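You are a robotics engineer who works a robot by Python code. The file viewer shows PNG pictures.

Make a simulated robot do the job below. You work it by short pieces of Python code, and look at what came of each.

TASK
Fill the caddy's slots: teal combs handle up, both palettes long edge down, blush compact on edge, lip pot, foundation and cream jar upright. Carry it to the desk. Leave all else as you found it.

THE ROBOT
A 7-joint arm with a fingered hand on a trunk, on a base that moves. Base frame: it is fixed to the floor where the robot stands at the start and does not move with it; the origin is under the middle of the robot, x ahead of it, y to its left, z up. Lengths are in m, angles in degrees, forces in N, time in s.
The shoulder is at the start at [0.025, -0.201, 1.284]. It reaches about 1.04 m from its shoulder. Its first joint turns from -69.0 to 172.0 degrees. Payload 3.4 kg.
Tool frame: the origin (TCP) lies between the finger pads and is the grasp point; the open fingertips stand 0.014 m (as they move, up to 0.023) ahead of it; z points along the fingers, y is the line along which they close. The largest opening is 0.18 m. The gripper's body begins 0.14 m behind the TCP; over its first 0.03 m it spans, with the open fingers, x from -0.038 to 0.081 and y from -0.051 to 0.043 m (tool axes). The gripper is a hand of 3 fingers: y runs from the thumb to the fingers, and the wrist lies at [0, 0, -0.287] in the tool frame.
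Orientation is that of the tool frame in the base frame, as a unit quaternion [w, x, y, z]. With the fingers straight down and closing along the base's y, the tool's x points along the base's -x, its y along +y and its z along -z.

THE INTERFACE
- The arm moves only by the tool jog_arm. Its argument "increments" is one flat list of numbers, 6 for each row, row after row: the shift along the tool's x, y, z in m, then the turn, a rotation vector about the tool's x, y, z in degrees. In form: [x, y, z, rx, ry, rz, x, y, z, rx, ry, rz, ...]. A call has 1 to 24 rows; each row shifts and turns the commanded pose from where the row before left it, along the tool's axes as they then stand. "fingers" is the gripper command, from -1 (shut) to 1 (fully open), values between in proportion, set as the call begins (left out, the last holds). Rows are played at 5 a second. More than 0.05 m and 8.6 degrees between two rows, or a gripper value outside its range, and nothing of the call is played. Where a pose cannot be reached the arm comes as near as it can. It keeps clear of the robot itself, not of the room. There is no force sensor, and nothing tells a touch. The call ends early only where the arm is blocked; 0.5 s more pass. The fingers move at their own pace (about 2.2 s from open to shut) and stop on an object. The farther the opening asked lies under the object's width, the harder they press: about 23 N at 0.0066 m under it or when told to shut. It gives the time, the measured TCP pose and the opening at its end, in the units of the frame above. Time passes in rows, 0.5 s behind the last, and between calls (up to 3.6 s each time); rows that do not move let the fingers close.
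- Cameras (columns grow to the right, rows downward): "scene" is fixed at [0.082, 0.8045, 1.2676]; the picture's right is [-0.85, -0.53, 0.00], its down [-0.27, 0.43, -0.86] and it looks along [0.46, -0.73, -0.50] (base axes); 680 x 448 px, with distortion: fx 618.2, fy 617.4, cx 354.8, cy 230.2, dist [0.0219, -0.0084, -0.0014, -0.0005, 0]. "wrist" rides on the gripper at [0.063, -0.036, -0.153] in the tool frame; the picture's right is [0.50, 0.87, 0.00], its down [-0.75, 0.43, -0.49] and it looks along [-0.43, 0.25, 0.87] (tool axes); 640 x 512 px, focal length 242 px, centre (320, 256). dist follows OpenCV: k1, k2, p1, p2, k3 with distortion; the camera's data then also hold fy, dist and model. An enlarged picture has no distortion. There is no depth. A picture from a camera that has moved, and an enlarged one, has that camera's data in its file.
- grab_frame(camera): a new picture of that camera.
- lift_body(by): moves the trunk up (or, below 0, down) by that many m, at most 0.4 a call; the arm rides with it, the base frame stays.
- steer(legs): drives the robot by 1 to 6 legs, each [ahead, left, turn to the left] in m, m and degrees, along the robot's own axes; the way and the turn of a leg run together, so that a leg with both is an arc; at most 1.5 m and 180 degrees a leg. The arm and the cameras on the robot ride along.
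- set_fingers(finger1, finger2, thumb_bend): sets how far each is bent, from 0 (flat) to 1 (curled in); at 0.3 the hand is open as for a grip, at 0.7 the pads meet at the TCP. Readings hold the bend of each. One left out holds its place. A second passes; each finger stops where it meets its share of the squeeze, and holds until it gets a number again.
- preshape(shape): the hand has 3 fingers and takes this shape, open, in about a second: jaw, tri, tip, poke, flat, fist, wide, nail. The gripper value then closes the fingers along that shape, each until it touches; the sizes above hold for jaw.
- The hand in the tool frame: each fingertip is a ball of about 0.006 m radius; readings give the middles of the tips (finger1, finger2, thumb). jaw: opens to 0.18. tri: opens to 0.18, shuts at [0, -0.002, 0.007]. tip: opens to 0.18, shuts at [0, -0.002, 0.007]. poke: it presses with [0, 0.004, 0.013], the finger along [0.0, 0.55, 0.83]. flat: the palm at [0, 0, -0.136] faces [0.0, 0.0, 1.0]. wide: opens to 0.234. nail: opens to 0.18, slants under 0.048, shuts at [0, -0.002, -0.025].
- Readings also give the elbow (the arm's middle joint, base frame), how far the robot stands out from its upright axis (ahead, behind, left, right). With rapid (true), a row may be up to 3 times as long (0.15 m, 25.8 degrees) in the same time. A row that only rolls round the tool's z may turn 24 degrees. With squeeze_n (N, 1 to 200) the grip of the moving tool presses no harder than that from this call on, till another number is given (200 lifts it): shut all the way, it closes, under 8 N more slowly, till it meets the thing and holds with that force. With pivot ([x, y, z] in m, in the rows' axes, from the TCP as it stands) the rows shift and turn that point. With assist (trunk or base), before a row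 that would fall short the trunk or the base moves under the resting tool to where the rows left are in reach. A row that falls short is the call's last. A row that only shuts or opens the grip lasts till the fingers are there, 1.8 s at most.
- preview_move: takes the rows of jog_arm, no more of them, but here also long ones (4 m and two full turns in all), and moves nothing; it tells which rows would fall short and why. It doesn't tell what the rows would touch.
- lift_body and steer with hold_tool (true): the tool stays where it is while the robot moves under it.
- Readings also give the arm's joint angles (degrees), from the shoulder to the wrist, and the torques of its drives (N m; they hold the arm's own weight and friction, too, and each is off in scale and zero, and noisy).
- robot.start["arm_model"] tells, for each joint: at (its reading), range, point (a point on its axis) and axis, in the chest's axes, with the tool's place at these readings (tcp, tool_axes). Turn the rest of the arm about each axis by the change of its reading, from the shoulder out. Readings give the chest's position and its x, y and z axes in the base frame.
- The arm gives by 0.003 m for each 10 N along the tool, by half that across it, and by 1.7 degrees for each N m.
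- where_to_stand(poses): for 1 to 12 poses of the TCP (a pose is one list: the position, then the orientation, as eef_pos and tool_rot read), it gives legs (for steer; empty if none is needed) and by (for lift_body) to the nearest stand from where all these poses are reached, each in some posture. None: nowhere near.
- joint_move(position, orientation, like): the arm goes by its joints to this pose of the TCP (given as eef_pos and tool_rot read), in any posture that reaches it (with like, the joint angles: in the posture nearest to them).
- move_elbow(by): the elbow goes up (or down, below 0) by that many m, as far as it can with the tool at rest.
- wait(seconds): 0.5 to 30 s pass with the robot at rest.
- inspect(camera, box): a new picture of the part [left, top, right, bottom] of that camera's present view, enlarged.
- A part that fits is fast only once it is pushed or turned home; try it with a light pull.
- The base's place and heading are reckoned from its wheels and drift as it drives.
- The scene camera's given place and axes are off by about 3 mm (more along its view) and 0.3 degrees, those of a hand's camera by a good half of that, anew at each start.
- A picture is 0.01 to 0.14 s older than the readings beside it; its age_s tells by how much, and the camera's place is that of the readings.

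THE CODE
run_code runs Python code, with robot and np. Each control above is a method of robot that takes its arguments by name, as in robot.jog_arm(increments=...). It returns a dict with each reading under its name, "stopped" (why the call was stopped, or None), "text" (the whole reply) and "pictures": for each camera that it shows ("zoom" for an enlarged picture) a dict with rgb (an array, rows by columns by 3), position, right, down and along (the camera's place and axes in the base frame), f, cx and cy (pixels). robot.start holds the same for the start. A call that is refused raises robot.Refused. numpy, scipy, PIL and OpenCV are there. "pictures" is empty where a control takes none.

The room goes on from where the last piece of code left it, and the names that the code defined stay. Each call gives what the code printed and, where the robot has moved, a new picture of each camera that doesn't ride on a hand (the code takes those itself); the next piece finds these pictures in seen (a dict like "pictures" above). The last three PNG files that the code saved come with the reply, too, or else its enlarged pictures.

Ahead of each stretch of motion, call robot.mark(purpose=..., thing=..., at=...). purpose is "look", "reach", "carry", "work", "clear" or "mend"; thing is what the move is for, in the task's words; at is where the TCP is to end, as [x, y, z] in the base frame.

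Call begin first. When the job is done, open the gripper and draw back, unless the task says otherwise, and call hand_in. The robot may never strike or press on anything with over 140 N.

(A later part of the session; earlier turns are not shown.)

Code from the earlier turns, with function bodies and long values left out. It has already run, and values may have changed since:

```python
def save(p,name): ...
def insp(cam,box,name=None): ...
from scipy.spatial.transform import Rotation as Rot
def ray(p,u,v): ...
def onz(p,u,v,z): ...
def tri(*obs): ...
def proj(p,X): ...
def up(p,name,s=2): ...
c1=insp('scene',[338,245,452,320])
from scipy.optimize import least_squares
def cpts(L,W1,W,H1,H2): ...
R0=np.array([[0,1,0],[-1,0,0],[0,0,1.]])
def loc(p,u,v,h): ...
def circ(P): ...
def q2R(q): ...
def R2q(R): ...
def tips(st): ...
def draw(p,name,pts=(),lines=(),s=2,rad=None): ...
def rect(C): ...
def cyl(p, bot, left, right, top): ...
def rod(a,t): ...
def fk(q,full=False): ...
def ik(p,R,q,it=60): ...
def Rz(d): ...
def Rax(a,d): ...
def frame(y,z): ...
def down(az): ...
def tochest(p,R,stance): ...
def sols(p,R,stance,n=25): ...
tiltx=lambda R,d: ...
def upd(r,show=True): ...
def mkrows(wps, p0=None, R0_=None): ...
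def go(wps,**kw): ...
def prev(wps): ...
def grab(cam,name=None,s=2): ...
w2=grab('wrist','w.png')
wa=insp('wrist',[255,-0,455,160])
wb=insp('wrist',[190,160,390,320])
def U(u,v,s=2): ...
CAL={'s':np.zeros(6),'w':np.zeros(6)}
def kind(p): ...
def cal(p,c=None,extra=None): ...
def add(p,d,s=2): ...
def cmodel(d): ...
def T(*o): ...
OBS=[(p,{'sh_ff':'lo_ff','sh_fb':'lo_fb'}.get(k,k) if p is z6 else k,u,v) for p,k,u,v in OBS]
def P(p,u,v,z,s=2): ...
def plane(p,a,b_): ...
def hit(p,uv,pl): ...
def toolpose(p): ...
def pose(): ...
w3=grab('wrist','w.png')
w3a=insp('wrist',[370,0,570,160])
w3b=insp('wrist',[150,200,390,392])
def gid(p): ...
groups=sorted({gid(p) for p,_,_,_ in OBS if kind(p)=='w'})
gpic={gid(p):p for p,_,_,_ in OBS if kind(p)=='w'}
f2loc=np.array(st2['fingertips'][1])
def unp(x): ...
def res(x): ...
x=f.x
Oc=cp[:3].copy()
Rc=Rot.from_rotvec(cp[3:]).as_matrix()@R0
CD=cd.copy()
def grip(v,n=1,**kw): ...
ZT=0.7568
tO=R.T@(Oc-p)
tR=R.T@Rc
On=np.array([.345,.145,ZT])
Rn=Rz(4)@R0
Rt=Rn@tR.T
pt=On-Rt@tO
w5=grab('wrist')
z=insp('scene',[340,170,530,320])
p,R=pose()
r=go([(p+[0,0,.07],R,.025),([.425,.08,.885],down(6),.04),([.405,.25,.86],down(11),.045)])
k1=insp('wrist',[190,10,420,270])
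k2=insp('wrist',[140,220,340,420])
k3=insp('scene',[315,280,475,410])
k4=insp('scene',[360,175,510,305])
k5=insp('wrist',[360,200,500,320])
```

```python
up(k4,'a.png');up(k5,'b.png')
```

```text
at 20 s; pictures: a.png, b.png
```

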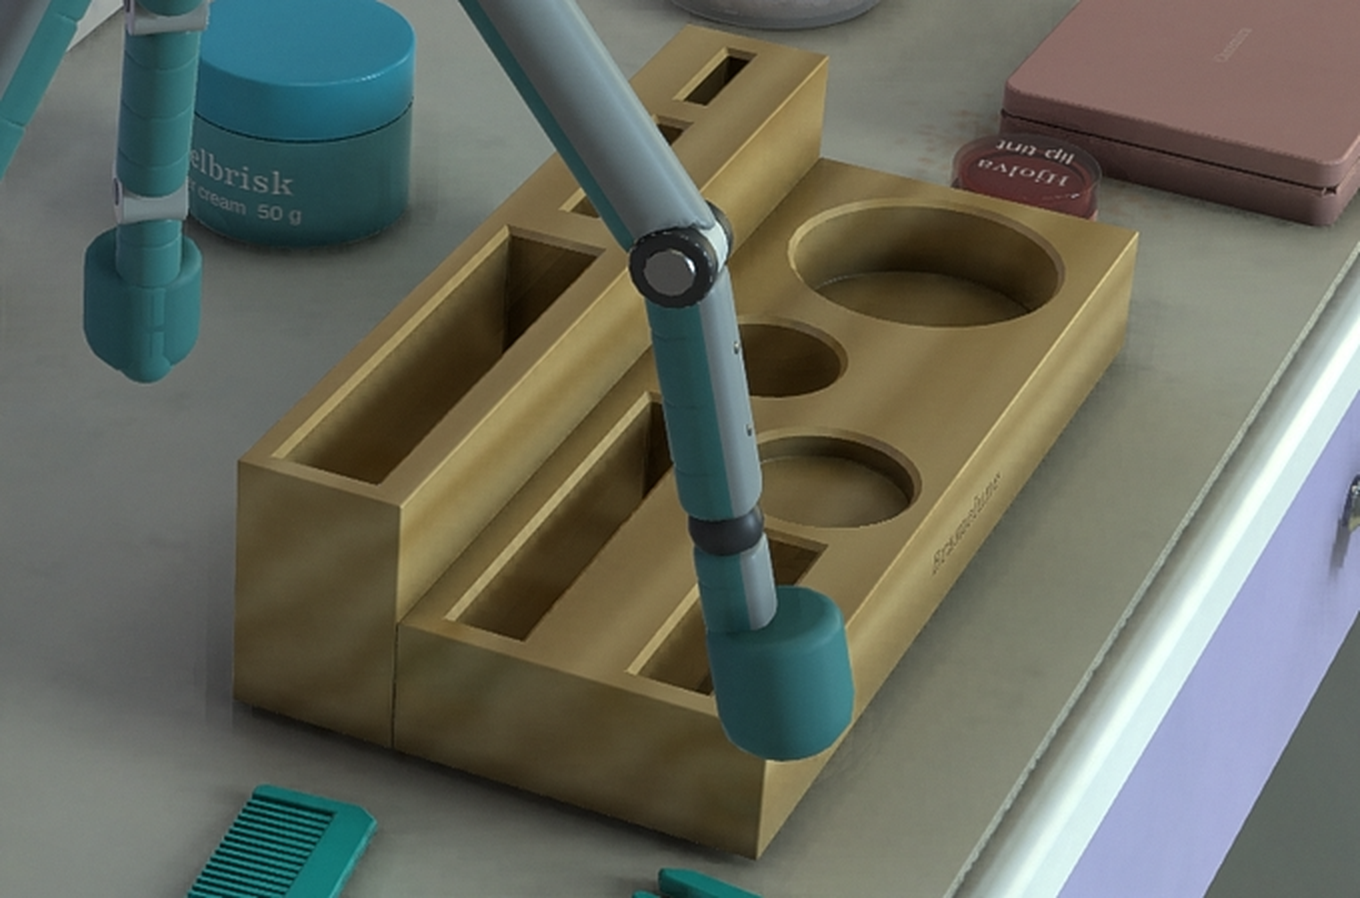

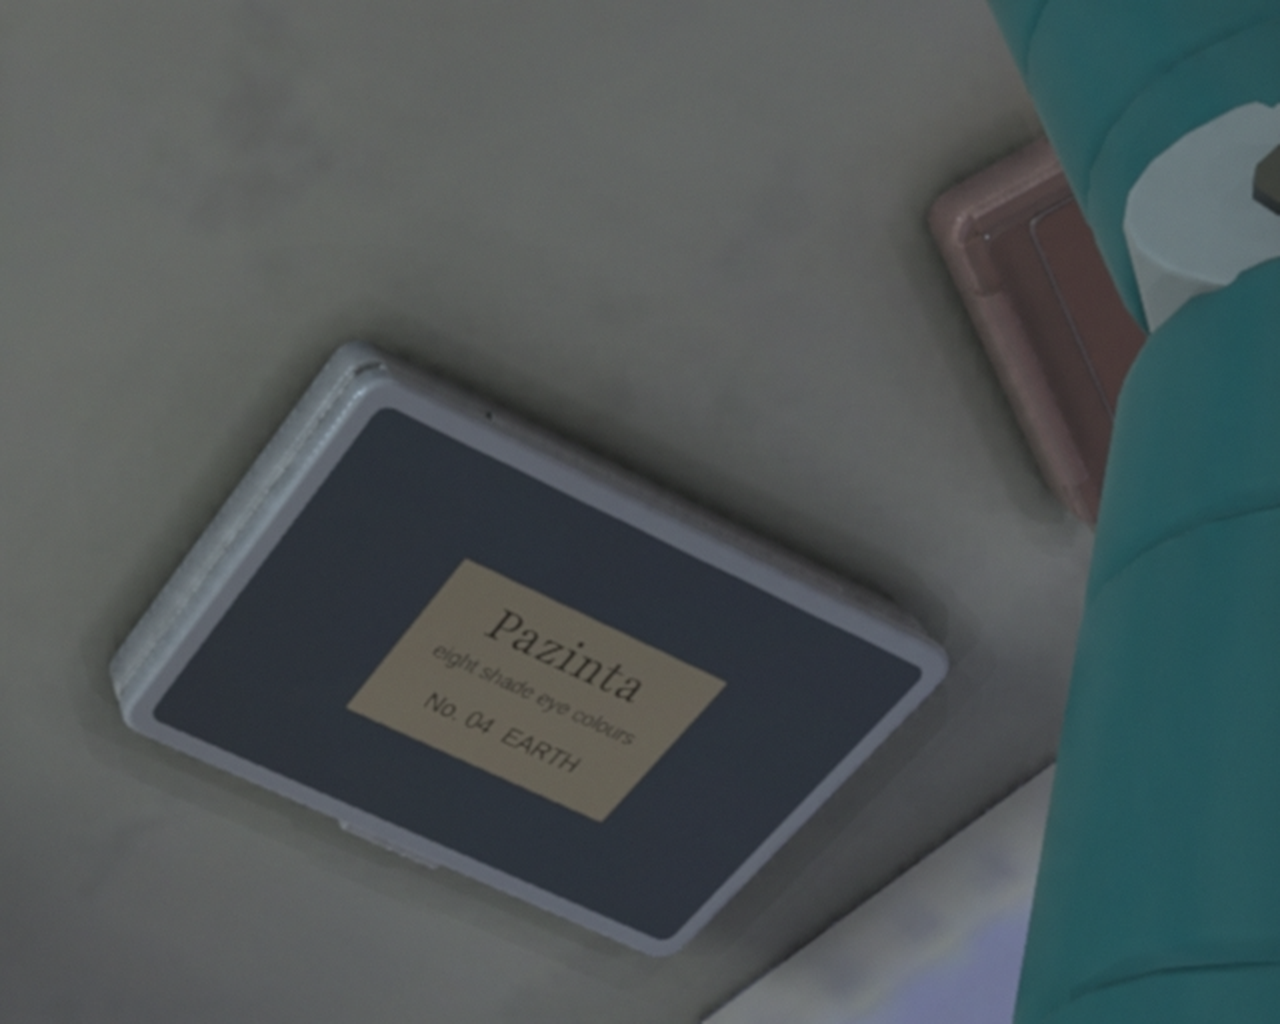

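```python
def pre(s,d): return {s+k:v for k,v in d.items()}
add(k2,pre('2:',dict(nfb=(523,50),nft=(462,112),nm1=(804,318),nm2=(787,401),nb2=(941,485),nb0=(958,318),sh_nf=(514,170),sh_nb=(597,218),sh_ff=(385,373),sh_fb=(461,412),lo_nf=(692,275),lo_nb=(764,317),lo_ff=(475,562),lo_fb=(540,594),bk_nf=(805,434),bk_nb=(907,489),bk_ff=(543,734),bk_fb=(633,776),c1_nf=(543,775),c1_nb=(579,790),c1_ff=(448,883),c1_fb=(481,896),c2_nf=(432,904),c2_nb=(461,914),c2_ff=(384,959),c2_fb=(411,969),fm2=(317,950),fb2=(444,999),fm1=(363,853))))
add(k4,pre('2:',dict(nfb=(757,860),nm1=(398,624),nm0=(392,749),nm2=(402,504),nb2=(238,461),nb0=(233,697),fb2=(688,25),fm2=(828,55),fm1=(821,158),fft=(1138,232),bk_nb=(270,455),bk_nf=(378,484),bk_fb=(509,226),bk_ff=(605,249),c2_nb=(674,98),c2_nf=(706,105),c2_fb=(727,47),c2_ff=(757,54),lo_nb=(443,617),lo_nf=(524,640),lo_fb=(649,391),sh_nb=(624,672),sh_ff=(828,545))))
add(k5,dict(L1=(466,558),L2=(727,683),L3=(603,822),L4=(346,707)))
add(k1,dict(Ta=(756,665),Tb=(578,953),Wa=(474,520),Wb=(270,773)));add(k3,dict(Ta=(435,373),Tb=(610,85),Wa=(836,449),Wb=(1071,206)))
free=['L1','L2','L3','L4','H1','H2','H3','G1','G2','G3','Ta','Tb','Wa','Wb']
def runBA(cp2):
    global groups,gpic,x,Oc,Rc,CD,FP,ZT,EG
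    groups=sorted({gid(p) for p,_,_,_ in OBS if kind(p)=='w'});gpic={gid(p):p for p,_,_,_ in OBS if kind(p)=='w'}
    def unp(x): return x[:6],x[6:12],x[12:18],x[18:43],x[43:47],x[47:47+3*len(free)].reshape(-1,3),dict(zip(groups,x[47+3*len(free):].reshape(-1,6)))
    byp={}
    for p,k,u,v in OBS: byp.setdefault(id(p),(p,[],[]));byp[id(p)][1].append(k);byp[id(p)][2].append((u,v))
    def res(x):
        cs,cw,cp,cd,c2_,fp,E=unp(x);R=Rot.from_rotvec(cp[3:]).as_matrix()@R0;cm=cmodel(cd);M={k:cp[:3]+R@np.array(v) for k,v in cm.items()}
        R2_=Rz(np.degrees(c2_[3]))@R0;M.update({'2:'+k:c2_[:3]+R2_@np.array(v) for k,v in cm.items()})
        M.update(zip(free,fp));r=[]
        p2,R2=toolpose(cal(w2,E[gid(w2)]));p3,R3=toolpose(cal(w3,E[gid(w3)]));M['F2']=p2+R2@f2loc
        for p,ks,uv in byp.values():
            c=cal(p,cs) if kind(p)=='s' else cal(p,cw,E[gid(p)])
            r+=list(((proj(c,np.array([M[k] for k in ks]))-uv)/(1.0 if p is not w3 else .5)).ravel())
        r+=list(cs/[.005,.005,.006,.006,.006,.006])+list(cw/[.002,.002,.003,.004,.004,.004])
        for e in E.values(): r+=list(e/[.0007,.0007,.0007,.0015,.0015,.0015])
        r+=[(M[n][2]-M['L1'][2])/.0002 for n in ('L2','L3','L4')]+[(M['fb0'][2]-c2_[2])/.0003]
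        for (pp,RR),n in (((p2,R2),'H'),((p3,R3),'G')):
            r+=[((((M[n+'1']-pp)@RR)@Rz(30))[1]+.0077)/.0005,((((M[n+'2']-pp)@RR)@Rz(30))[1]+.0071)/.0005]
        return np.array(r)
    X0=np.ravel([tri(*[(cal(p),u,v) for p,k,u,v in OBS if k==n])[0] for n in free])
    f=least_squares(res,np.r_[x[:43],cp2,X0,np.zeros(6*len(groups))],x_scale=.01,loss='soft_l1')
    x=f.x;cs,cw,cp,cd,c2_,fp,E=unp(x);EG=E
    print('rms',f.fun.std(),np.abs(f.fun).max());print('scene',cs[:3]*1e3,np.degrees(cs[3:]),'wrist',cw[:3]*1e3,np.degrees(cw[3:]))
    for g,e in E.items():print(np.array(g),e[:3]*1e3,np.degrees(e[3:]))
    print('caddy',c2_[:3],np.degrees(c2_[3]),cd[:5]);print(cd[5:].reshape(5,4))
    CAL['s'],CAL['w']=cs.copy(),cw.copy();Oc=c2_[:3].copy();Rc=Rz(np.degrees(c2_[3]))@R0;CD=cd.copy();FP=dict(zip(free,fp));print({k:FP[k] for k in FP if k[0] not in 'HG'})
runBA([.343,.145,.757,np.radians(3.5)])
```

```text
rms 0.6910874892105476 4.635738995463782
scene [ 5.2104  0.6976 -4.5896] [ 0.478  -0.1464 -0.1975] wrist [0.6263 0.6879 1.9964] [ 0.093   0.1285 -0.0929]
[0.1233 0.274  1.0201] [0.1339 0.5275 0.4203] [-0.0199 -0.0005  0.028 ]
[0.3578 0.3047 1.0128] [-1.0778 -0.5428 -0.0264] [ 0.0956 -0.047   0.0058]
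[0.3969 0.1483 1.0367] [-0.1392  0.3401  0.0711] [-0.0202  0.0052 -0.0062]
[0.3991 0.1473 0.9424] [ 0.4113  0.2121 -0.1234] [-0.0249  0.0208 -0.0171]
caddy [0.3416 0.1456 0.7576] 3.467347028604129 [0.2425 0.0814 0.1189 0.0315 0.0597]
[[0.0058 0.0712 0.0143 0.0328]
 [0.0056 0.1132 0.0555 0.0736]
 [0.0044 0.1222 0.0889 0.1138]
 [0.1351 0.1914 0.0965 0.1061]
 [0.2017 0.2347 0.0972 0.1055]]
{'L1': array([0.535 , 0.2616, 0.7688]), 'L2': array([0.5796, 0.2729, 0.7689]), 'L3': array([0.5867, 0.2459, 0.7688]), 'L4': array([0.5421, 0.2345, 0.7688]), 'Ta': array([0.4033, 0.2744, 0.758 ]), 'Tb': array([0.421 , 0.1777, 0.7586]), 'Wa': array([0.3295, 0.2548, 0.7593]), 'Wb': array([0.3235, 0.1671, 0.7605])}
at 20 s; pictures: none, as the robot has not moved
```

```python
ZT=0.756
def calg(p): return cal(p,None,EG.get(gid(p))) if kind(p)=='w' else cal(p)
def P(p,u,v,z,s=2): return onz(calg(p),*U(u,v,s),z)
def combframe(endA,endB,along):
    pass
tl=np.array([P(k1,u,v,ZT+.003) for u,v in [(554,940),(563,958),(624,985),(634,975),(819,694),(805,610),(826,548),(900,407),(1032,180),(1026,175),(870,410),(750,605),(650,772)]])
d=(tl[11]-tl[0]);d/=np.linalg.norm(d);print('tail az',np.degrees(np.arctan2(d[1],d[0])))
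def cframe(o,d): n=np.cross(d,[0,0,1]);return o,np.c_[d,n,[0,0,-1]]   # x to handle, y to teeth, z down
oT,RT=cframe(tl[0],d);print(((tl-oT)@RT)[:,:2]*1000, oT)
print('scene',((np.array([P(k3,u,v,ZT+.003) for u,v in [(652,96),(637,82),(535,60),(340,361),(206,788),(436,450)]])-oT)@RT)[:,:2]*1000)
wl=np.array([P(k1,u,v,ZT+.004) for u,v in [(236,750),(248,782),(352,859),(364,853),(592,612),(590,590),(548,500),(556,465),(600,412),(700,326),(830,230),(875,135),(853,60),(800,32),(740,58),(690,135),(600,288),(520,402),(465,465),(410,515),(320,615),(260,697)]])
d=(wl[4]-wl[3]);d/=np.linalg.norm(d);print('wide az',np.degrees(np.arctan2(d[1],d[0])))
oW,RW=cframe(wl[2],d);print(((wl-oW)@RW)[:,:2]*1000,oW)
# slot floors (first caddy pose, from the wrist views)
O1=x[12:15];R1=Rot.from_rotvec(x[15:18]).as_matrix()@R0
def lray(p,u,v):
    o,d=ray(calg(p),*U(u,v));return R1.T@(o-O1),R1.T@d
def at(p,u,v,ax,val):
    o,d=lray(p,u,v);return o+d*(val-o[ax])/d[ax]
print('back inner top',at(w3a,975,517,2,.0582),'floor',at(w3a,630,587,1,.112))
print('long inner top',at(w3a,333,253,2,.030),'floor',at(w3a,224,341,1,.072))
print('short floor',at(wa,388,205,0,.0075),at(wa,182,688,0,.0695))
print('comb1 floor',at(wb,733,620,0,.19),at(w3b,806,682,0,.19),'comb2',at(wb,621,803,0,.233))
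for n,pp,fl in [('big',[(143,460),(330,322),(420,675),(602,535),(230,607),(540,408)],[(220,400),(460,585),(330,553)]),('small',[(509,215),(645,98),(808,255),(685,365),(555,325),(770,160)],[(570,150),(700,262),(620,235)])]:
    c=circ([at(w3b,u,v,2,.0315) for u,v in pp]);print(n,c,[(h,[round(np.linalg.norm(at(w3b,u,v,2,h)[:2]-c[0]),4) for u,v in fl]) for h in (.004,.008,.012,.016)])
c=circ([at(w3,u,v,2,.0315) for u,v in [(441,305),(500,240),(587,325),(525,394),(470,372),(560,270)]]);print('shallow',c,[(h,np.linalg.norm(at(c1,1200,157,2,h)[:2]-c[0])) for h in (.02,.022,.024,.026)])
```

```text
tail az 100.5901946208641
[[  0.       0.    ]
 [ -4.1043   5.0609]
 [ -3.0108  25.3602]
 [  1.6377  26.2969]
 [100.2748  27.1888]
 [115.6906  12.4784]
 [130.1736   8.9198]
 [163.213    6.6987]
 [209.9144   5.9442]
 [209.9074   4.3443]
 [159.2417   1.1607]
 [109.665    0.    ]
 [ 59.5083  -0.5359]] [0.4125 0.1765 0.759 ]
scene [[  0.685   -0.6469]
 [ -2.805    3.7868]
 [ -2.3203  25.867 ]
 [102.3675  26.1234]
 [211.8885   4.6565]
 [119.1979   0.3014]]
wide az 84.78902965125943
[[  3.1656 -40.3074]
 [ -2.076  -33.0889]
 [  0.       0.    ]
 [  3.9521   1.2353]
 [ 97.7085   1.2353]
 [101.1009  -2.646 ]
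 [108.4572 -23.221 ]
 [115.2677 -26.8639]
 [130.4411 -27.1682]
 [158.1523 -23.3136]
 [189.5891 -16.6659]
 [206.0594 -22.2626]
 [210.0004 -34.1957]
 [205.0857 -44.4867]
 [194.0602 -49.7386]
 [178.8581 -48.0943]
 [147.2023 -43.1228]
 [118.7173 -41.0025]
 [ 99.8913 -41.4685]
 [ 82.206  -43.7211]
 [ 47.8846 -45.1112]
 [ 19.7555 -43.8814]] [0.3536 0.1599 0.76  ]
back inner top [0.0064 0.1119 0.0582] floor [0.0066 0.112  0.0168]
long inner top [0.0072 0.072  0.03  ] floor [0.0075 0.072  0.004 ]
short floor [0.0075 0.0162 0.0063] [0.0695 0.016  0.0015]
comb1 floor [0.19   0.1046 0.0327] [0.19   0.1047 0.0438] comb2 [0.233  0.1037 0.0385]
big (array([0.2029, 0.0396]), np.float64(0.03248101310427338)) [(0.004, [np.float64(0.0355), np.float64(0.0386), np.float64(0.0396)]), (0.008, [np.float64(0.0331), np.float64(0.035), np.float64(0.0355)]), (0.012, [np.float64(0.031), np.float64(0.0314), np.float64(0.0314)]), (0.016, [np.float64(0.0293), np.float64(0.0279), np.float64(0.0272)])]
small (array([0.1417, 0.0565]), np.float64(0.019275744993170193)) [(0.004, [np.float64(0.0175), np.float64(0.0175), np.float64(0.0173)]), (0.008, [np.float64(0.0166), np.float64(0.0155), np.float64(0.0152)]), (0.012, [np.float64(0.0158), np.float64(0.0134), np.float64(0.0131)]), (0.016, [np.float64(0.0154), np.float64(0.0115), np.float64(0.011)])]
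shallow (array([0.0969, 0.0257]), np.float64(0.020747930624533072)) [(0.02, np.float64(0.028763257139907676)), (0.022, np.float64(0.025418067524209203)), (0.024, np.float64(0.0220730089072649)), (0.026, np.float64(0.01872815148276204))]
at 20 s; pictures: none, as the robot has not moved
```

```python
RgT=RT.copy();print(np.linalg.det(RgT))
pT=oT+RT@np.array([.076,.0205,0]);pT[2]=ZT+.04
r=go([(pT,RgT,.012)],fingers=-0.47)
print(r['fingertips'])
w7=grab('wrist');a=insp('wrist',[230,170,410,314]);draw(cal(a),'a.png',tips(r),rad=.006)
b=insp('scene',[320,250,434,335]);draw(cal(b),'b.png',tips(r),rad=.006)
```

```text
1.0
t 22.2 stop None pos [0.4187, 0.2551, 0.7973] w 0.0511 bend [0.63, 0.61, 0.48] q [65.3, 21.1, -80.8, 80.1, -113.8, 85.6, -132.4]
  err mm [ 0.1141  0.976  -0.1016] deg [-0.2287  0.0278  0.0167]
[[0.0265, 0.0146, -0.0213], [-0.0291, 0.017, -0.0166], [-0.0001, -0.0312, -0.0234]]
at 22 s; pictures: scene, a.png, b.png
```

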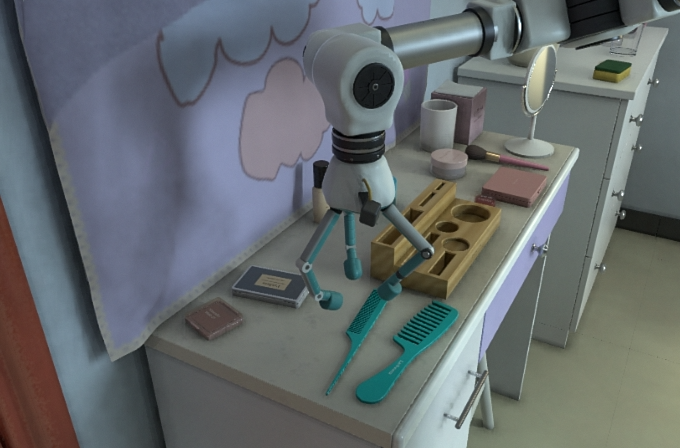

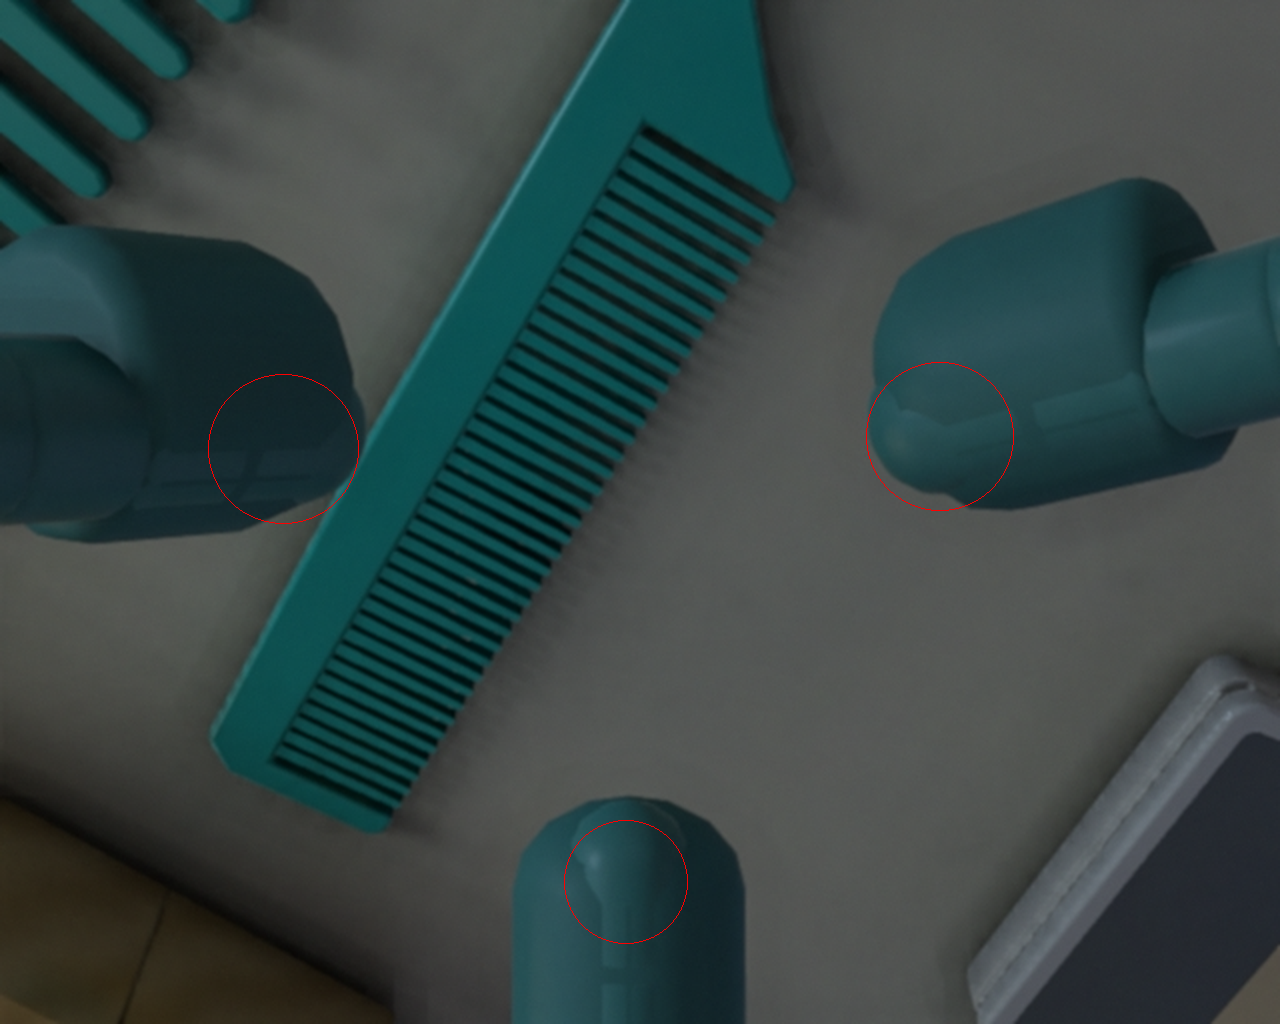

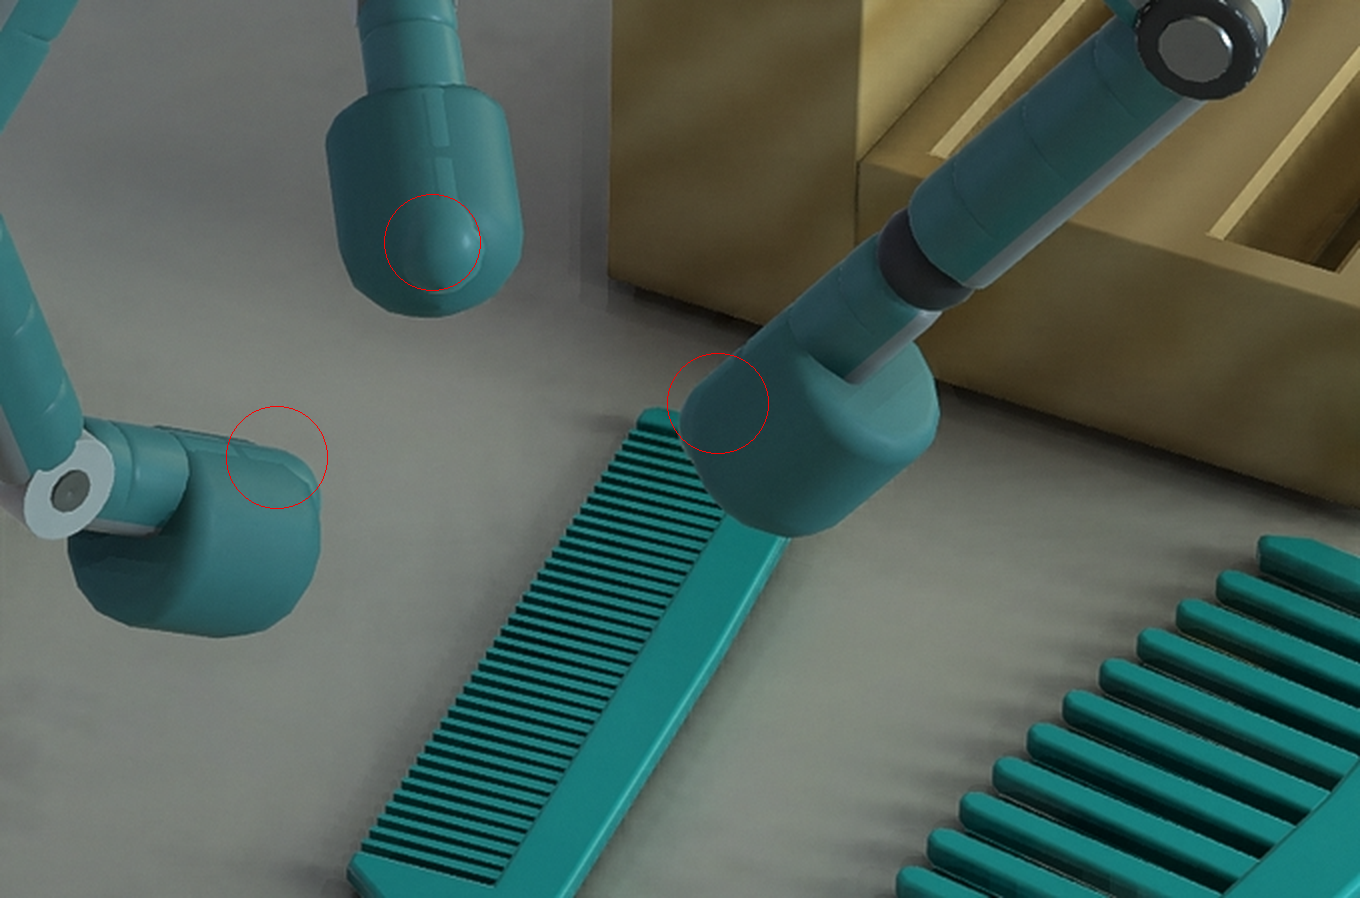

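```python
pT[2]=ZT-.009
r=go([(pT,RgT,.012)])
print(r['fingertips']);print((tips(r)-oT)@RT)
w7=grab('wrist');a=insp('wrist',[230,170,410,314]);draw(cal(a),'a.png',tips(r),rad=.006)
b=insp('scene',[310,275,424,360]);draw(cal(b),'b.png',tips(r),rad=.006)
```

```text
t 23.8 stop None pos [0.4187, 0.2547, 0.7473] w 0.0479 bend [0.64, 0.64, 0.48] q [62.1, 20.3, -82.6, 76.3, -116.1, 80.6, -134.1]
  err mm [-0.5665 -1.3427  0.2231] deg [ 0.2274 -0.2891  0.0934]
[[0.0255, 0.0148, -0.0246], [-0.0257, 0.015, -0.0245], [0.0003, -0.0298, -0.0251]]
[[ 0.1012  0.0352 -0.013 ]
 [ 0.05    0.0354 -0.0128]
 [ 0.076  -0.0094 -0.0133]]
at 24 s; pictures: scene, a.png, b.png
```

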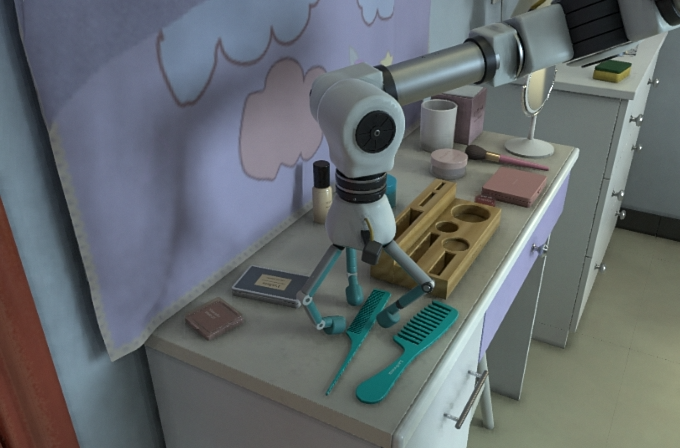

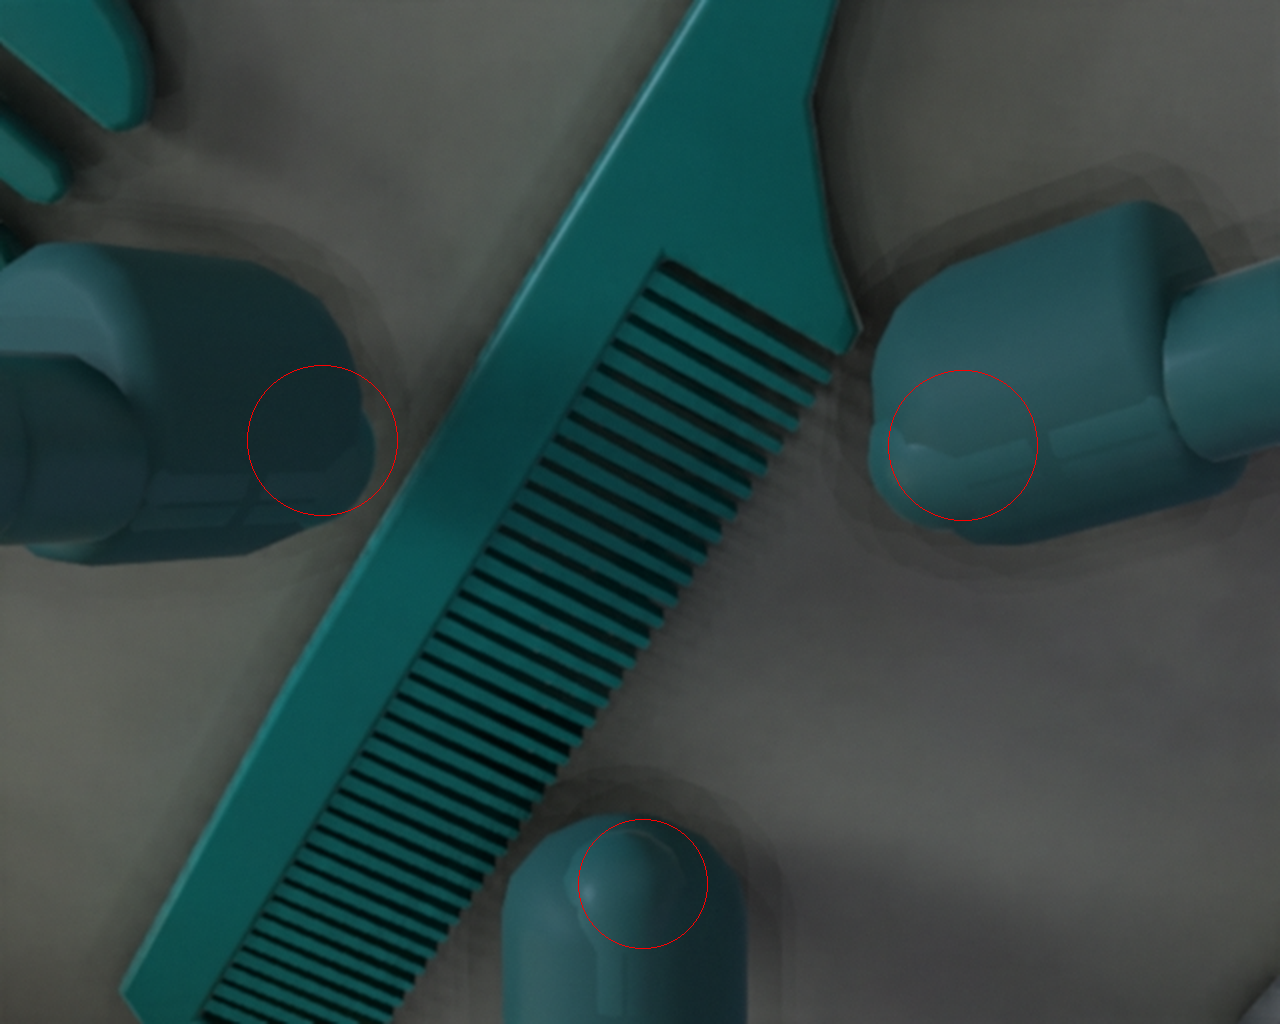

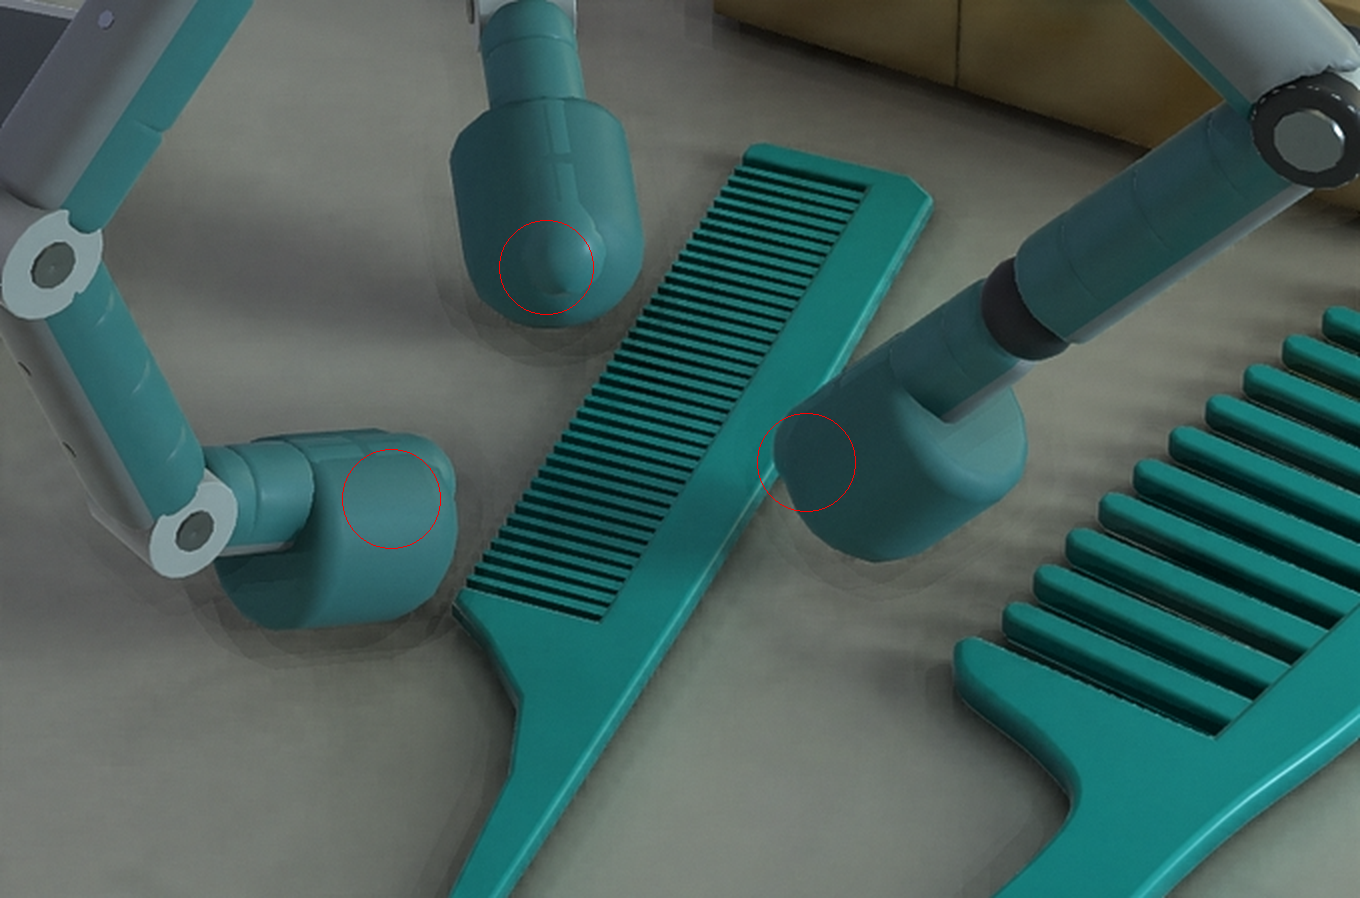

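```python
pT[2]=ZT-.0202
r=go([(pT,RgT,.003)])
print(r['fingertips'],r['joint torques']);print((tips(r)-oT)@RT)
a=insp('wrist',[230,170,410,314]);draw(cal(a),'a.png',tips(r),rad=.006)
b=insp('scene',[310,275,424,360]);draw(cal(b),'b.png',tips(r),rad=.006)
```

```text
t 25.1 stop None pos [0.4177, 0.2569, 0.7354] w 0.0477 bend [0.64, 0.64, 0.48] q [61.5, 19.3, -82.9, 74.2, -116.2, 80.0, -134.8]
  err mm [-1.4408 -0.5389  0.5246] deg [-0.1176  0.2307  0.0034]
[[0.0255, 0.0148, -0.0246], [-0.0257, 0.015, -0.0245], [0.0003, -0.0298, -0.0251]] [22.06, -0.84, 7.66, 2.77, 0.74, -0.21, 0.02]
[[ 0.1036  0.0348 -0.0009]
 [ 0.0524  0.0351 -0.0008]
 [ 0.0783 -0.0098 -0.0017]]
at 25 s; pictures: scene, a.png, b.png
```

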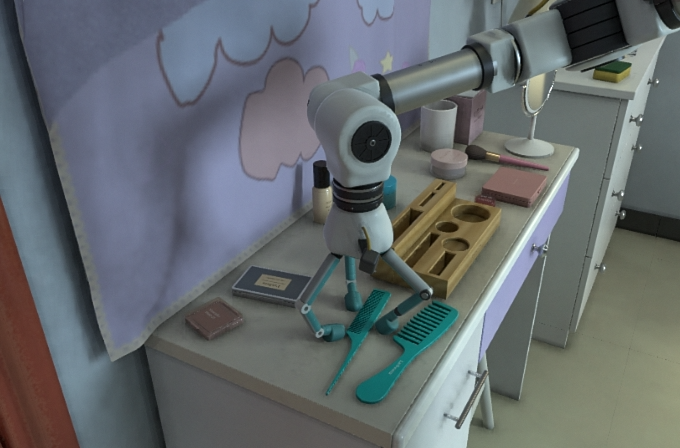

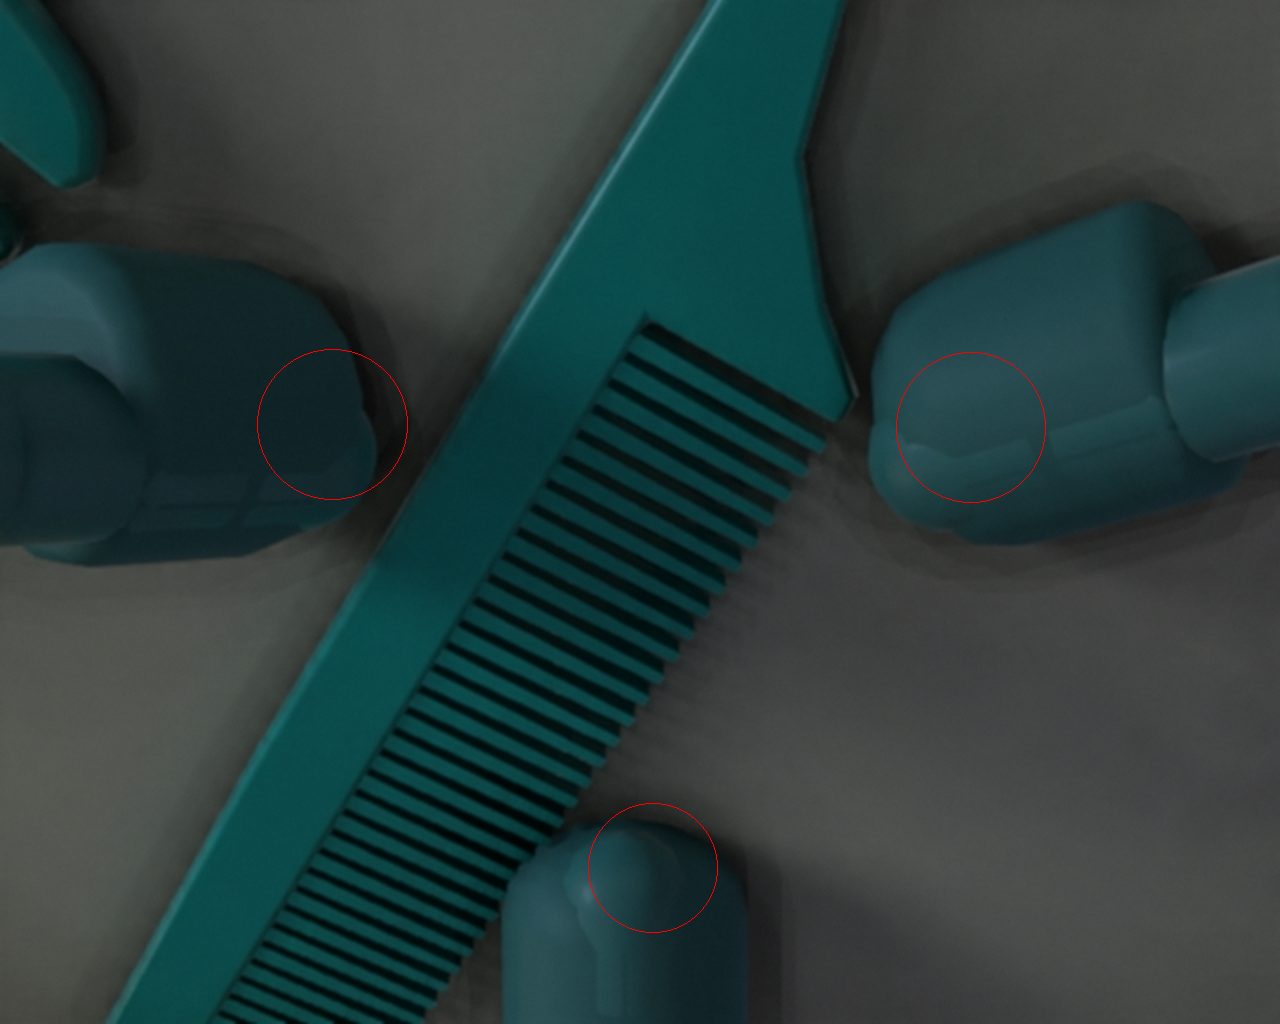

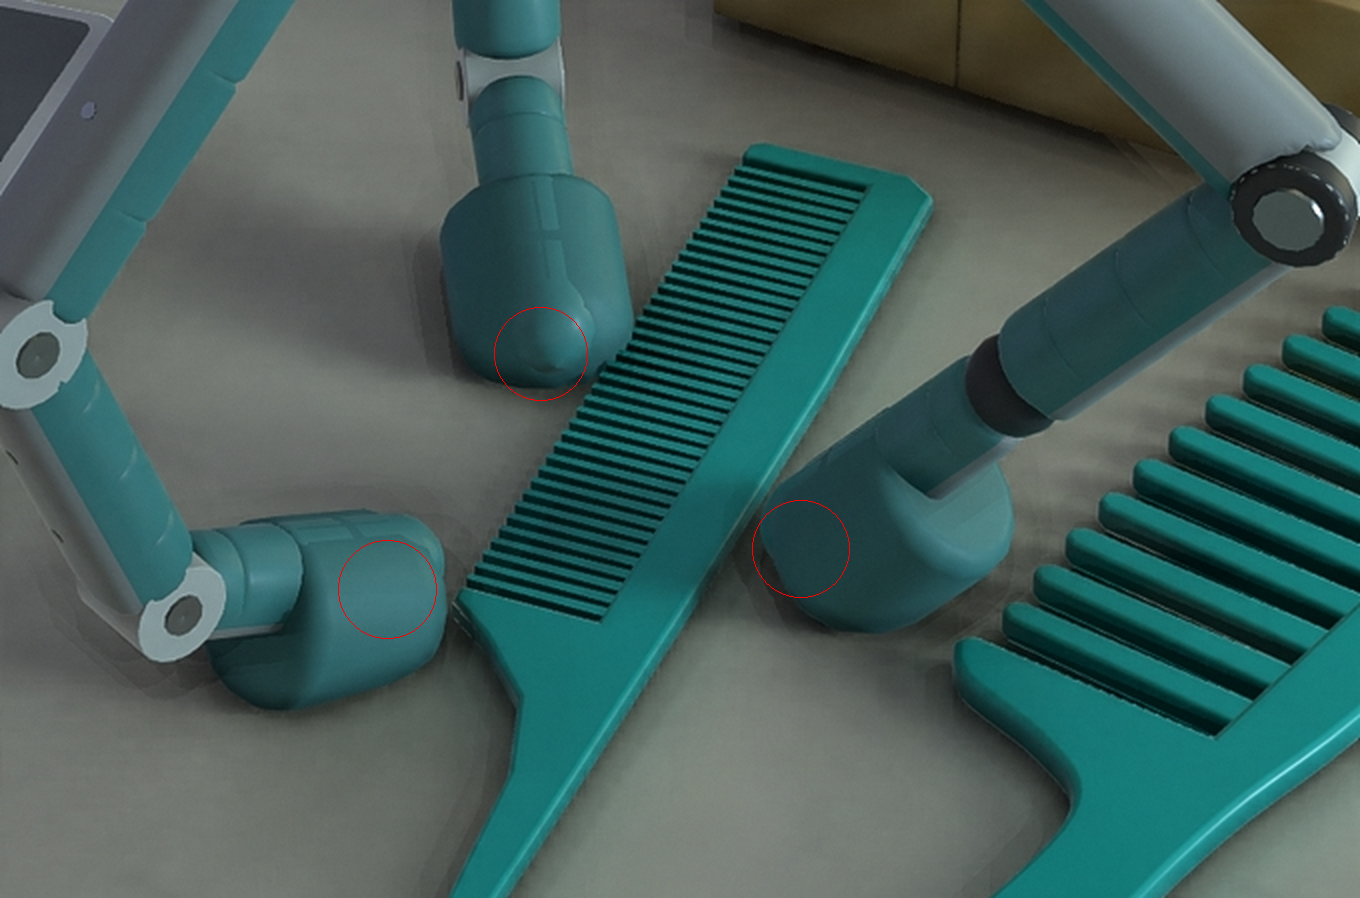

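```python
def rel(wps,**kw):
    # base-frame offsets from where the tool stands (no use of the noisy absolute reading)
    p,R=pose();return go([(p+np.array(w[0],float),(w[1] if w[1] is not None else np.eye(3))@R,*w[2:]) for w in wps],**kw)
r=rel([(RT@np.array([-.002,0,.003]),None,.002)])
print(r['fingertips'],r['joint torques']);print((tips(r)-oT)@RT,pose()[0])
```

```text
t 25.7 stop None pos [0.4178, 0.2567, 0.735] w 0.0478 bend [0.64, 0.64, 0.48] q [61.4, 19.3, -82.9, 74.0, -116.1, 79.9, -135.0]
  err mm [-0.208   1.8411  2.4939] deg [0.0627 0.0559 0.0093]
[[0.0255, 0.0148, -0.0246], [-0.0257, 0.015, -0.0245], [0.0003, -0.0298, -0.0251]] [20.29, 0.83, 6.7, 2.36, 0.17, -0.12, -0.05]
[[ 0.1033  0.0348 -0.0006]
 [ 0.0521  0.0351 -0.0003]
 [ 0.078  -0.0097 -0.0013]] [0.4174 0.2543 0.7358]
at 26 s; pictures: scene
```

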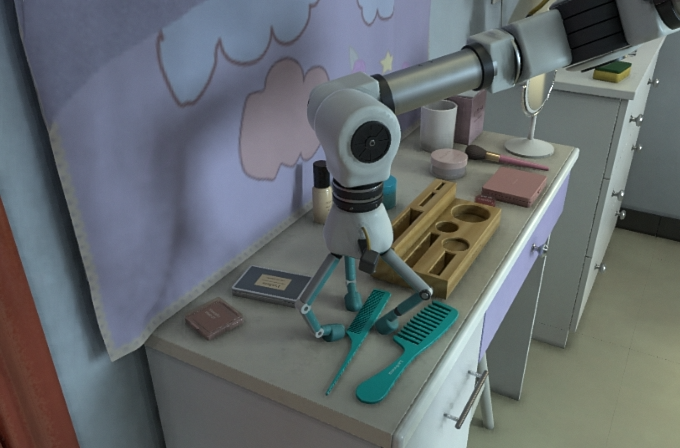

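```python
r=grip(-1,squeeze_n=5)
a=insp('wrist',[230,170,410,314]);up(a,'a.png')
robot.mark(purpose='carry',thing='tail comb',at=[0.47,-0.065,0.85])
r=rel([([0,0,.04],None,.008)])
print(r['fingertips'])
b=insp('scene',[290,240,440,390]);up(b,'b.png')
w8=grab('wrist','w.png')
```

```text
t 26.6 stop None pos [0.4192, 0.2552, 0.7354] w 0.0341 bend [0.69, 0.69, 0.48] q [61.4, 19.2, -82.9, 73.8, -116.0, 79.8, -135.2]
  tips [[0.0185, 0.0104, -0.0251], [-0.0176, 0.011, -0.0252], [-0.0001, -0.0247, -0.0257]]
t 28.3 stop None pos [0.4207, 0.2536, 0.7726] w 0.0029 bend [0.74, 0.74, 0.48] q [64.1, 20.7, -82.1, 77.9, -114.3, 83.1, -133.4]
  err mm [-0.4085 -1.7908 -0.3367] deg [-0.1032 -0.0784 -0.0185]
[[0.0055, 0.0028, -0.0246], [-0.005, 0.0027, -0.0238], [0.0002, -0.0104, -0.0243]]
at 28 s; pictures: scene, a.png, b.png, w.png
```

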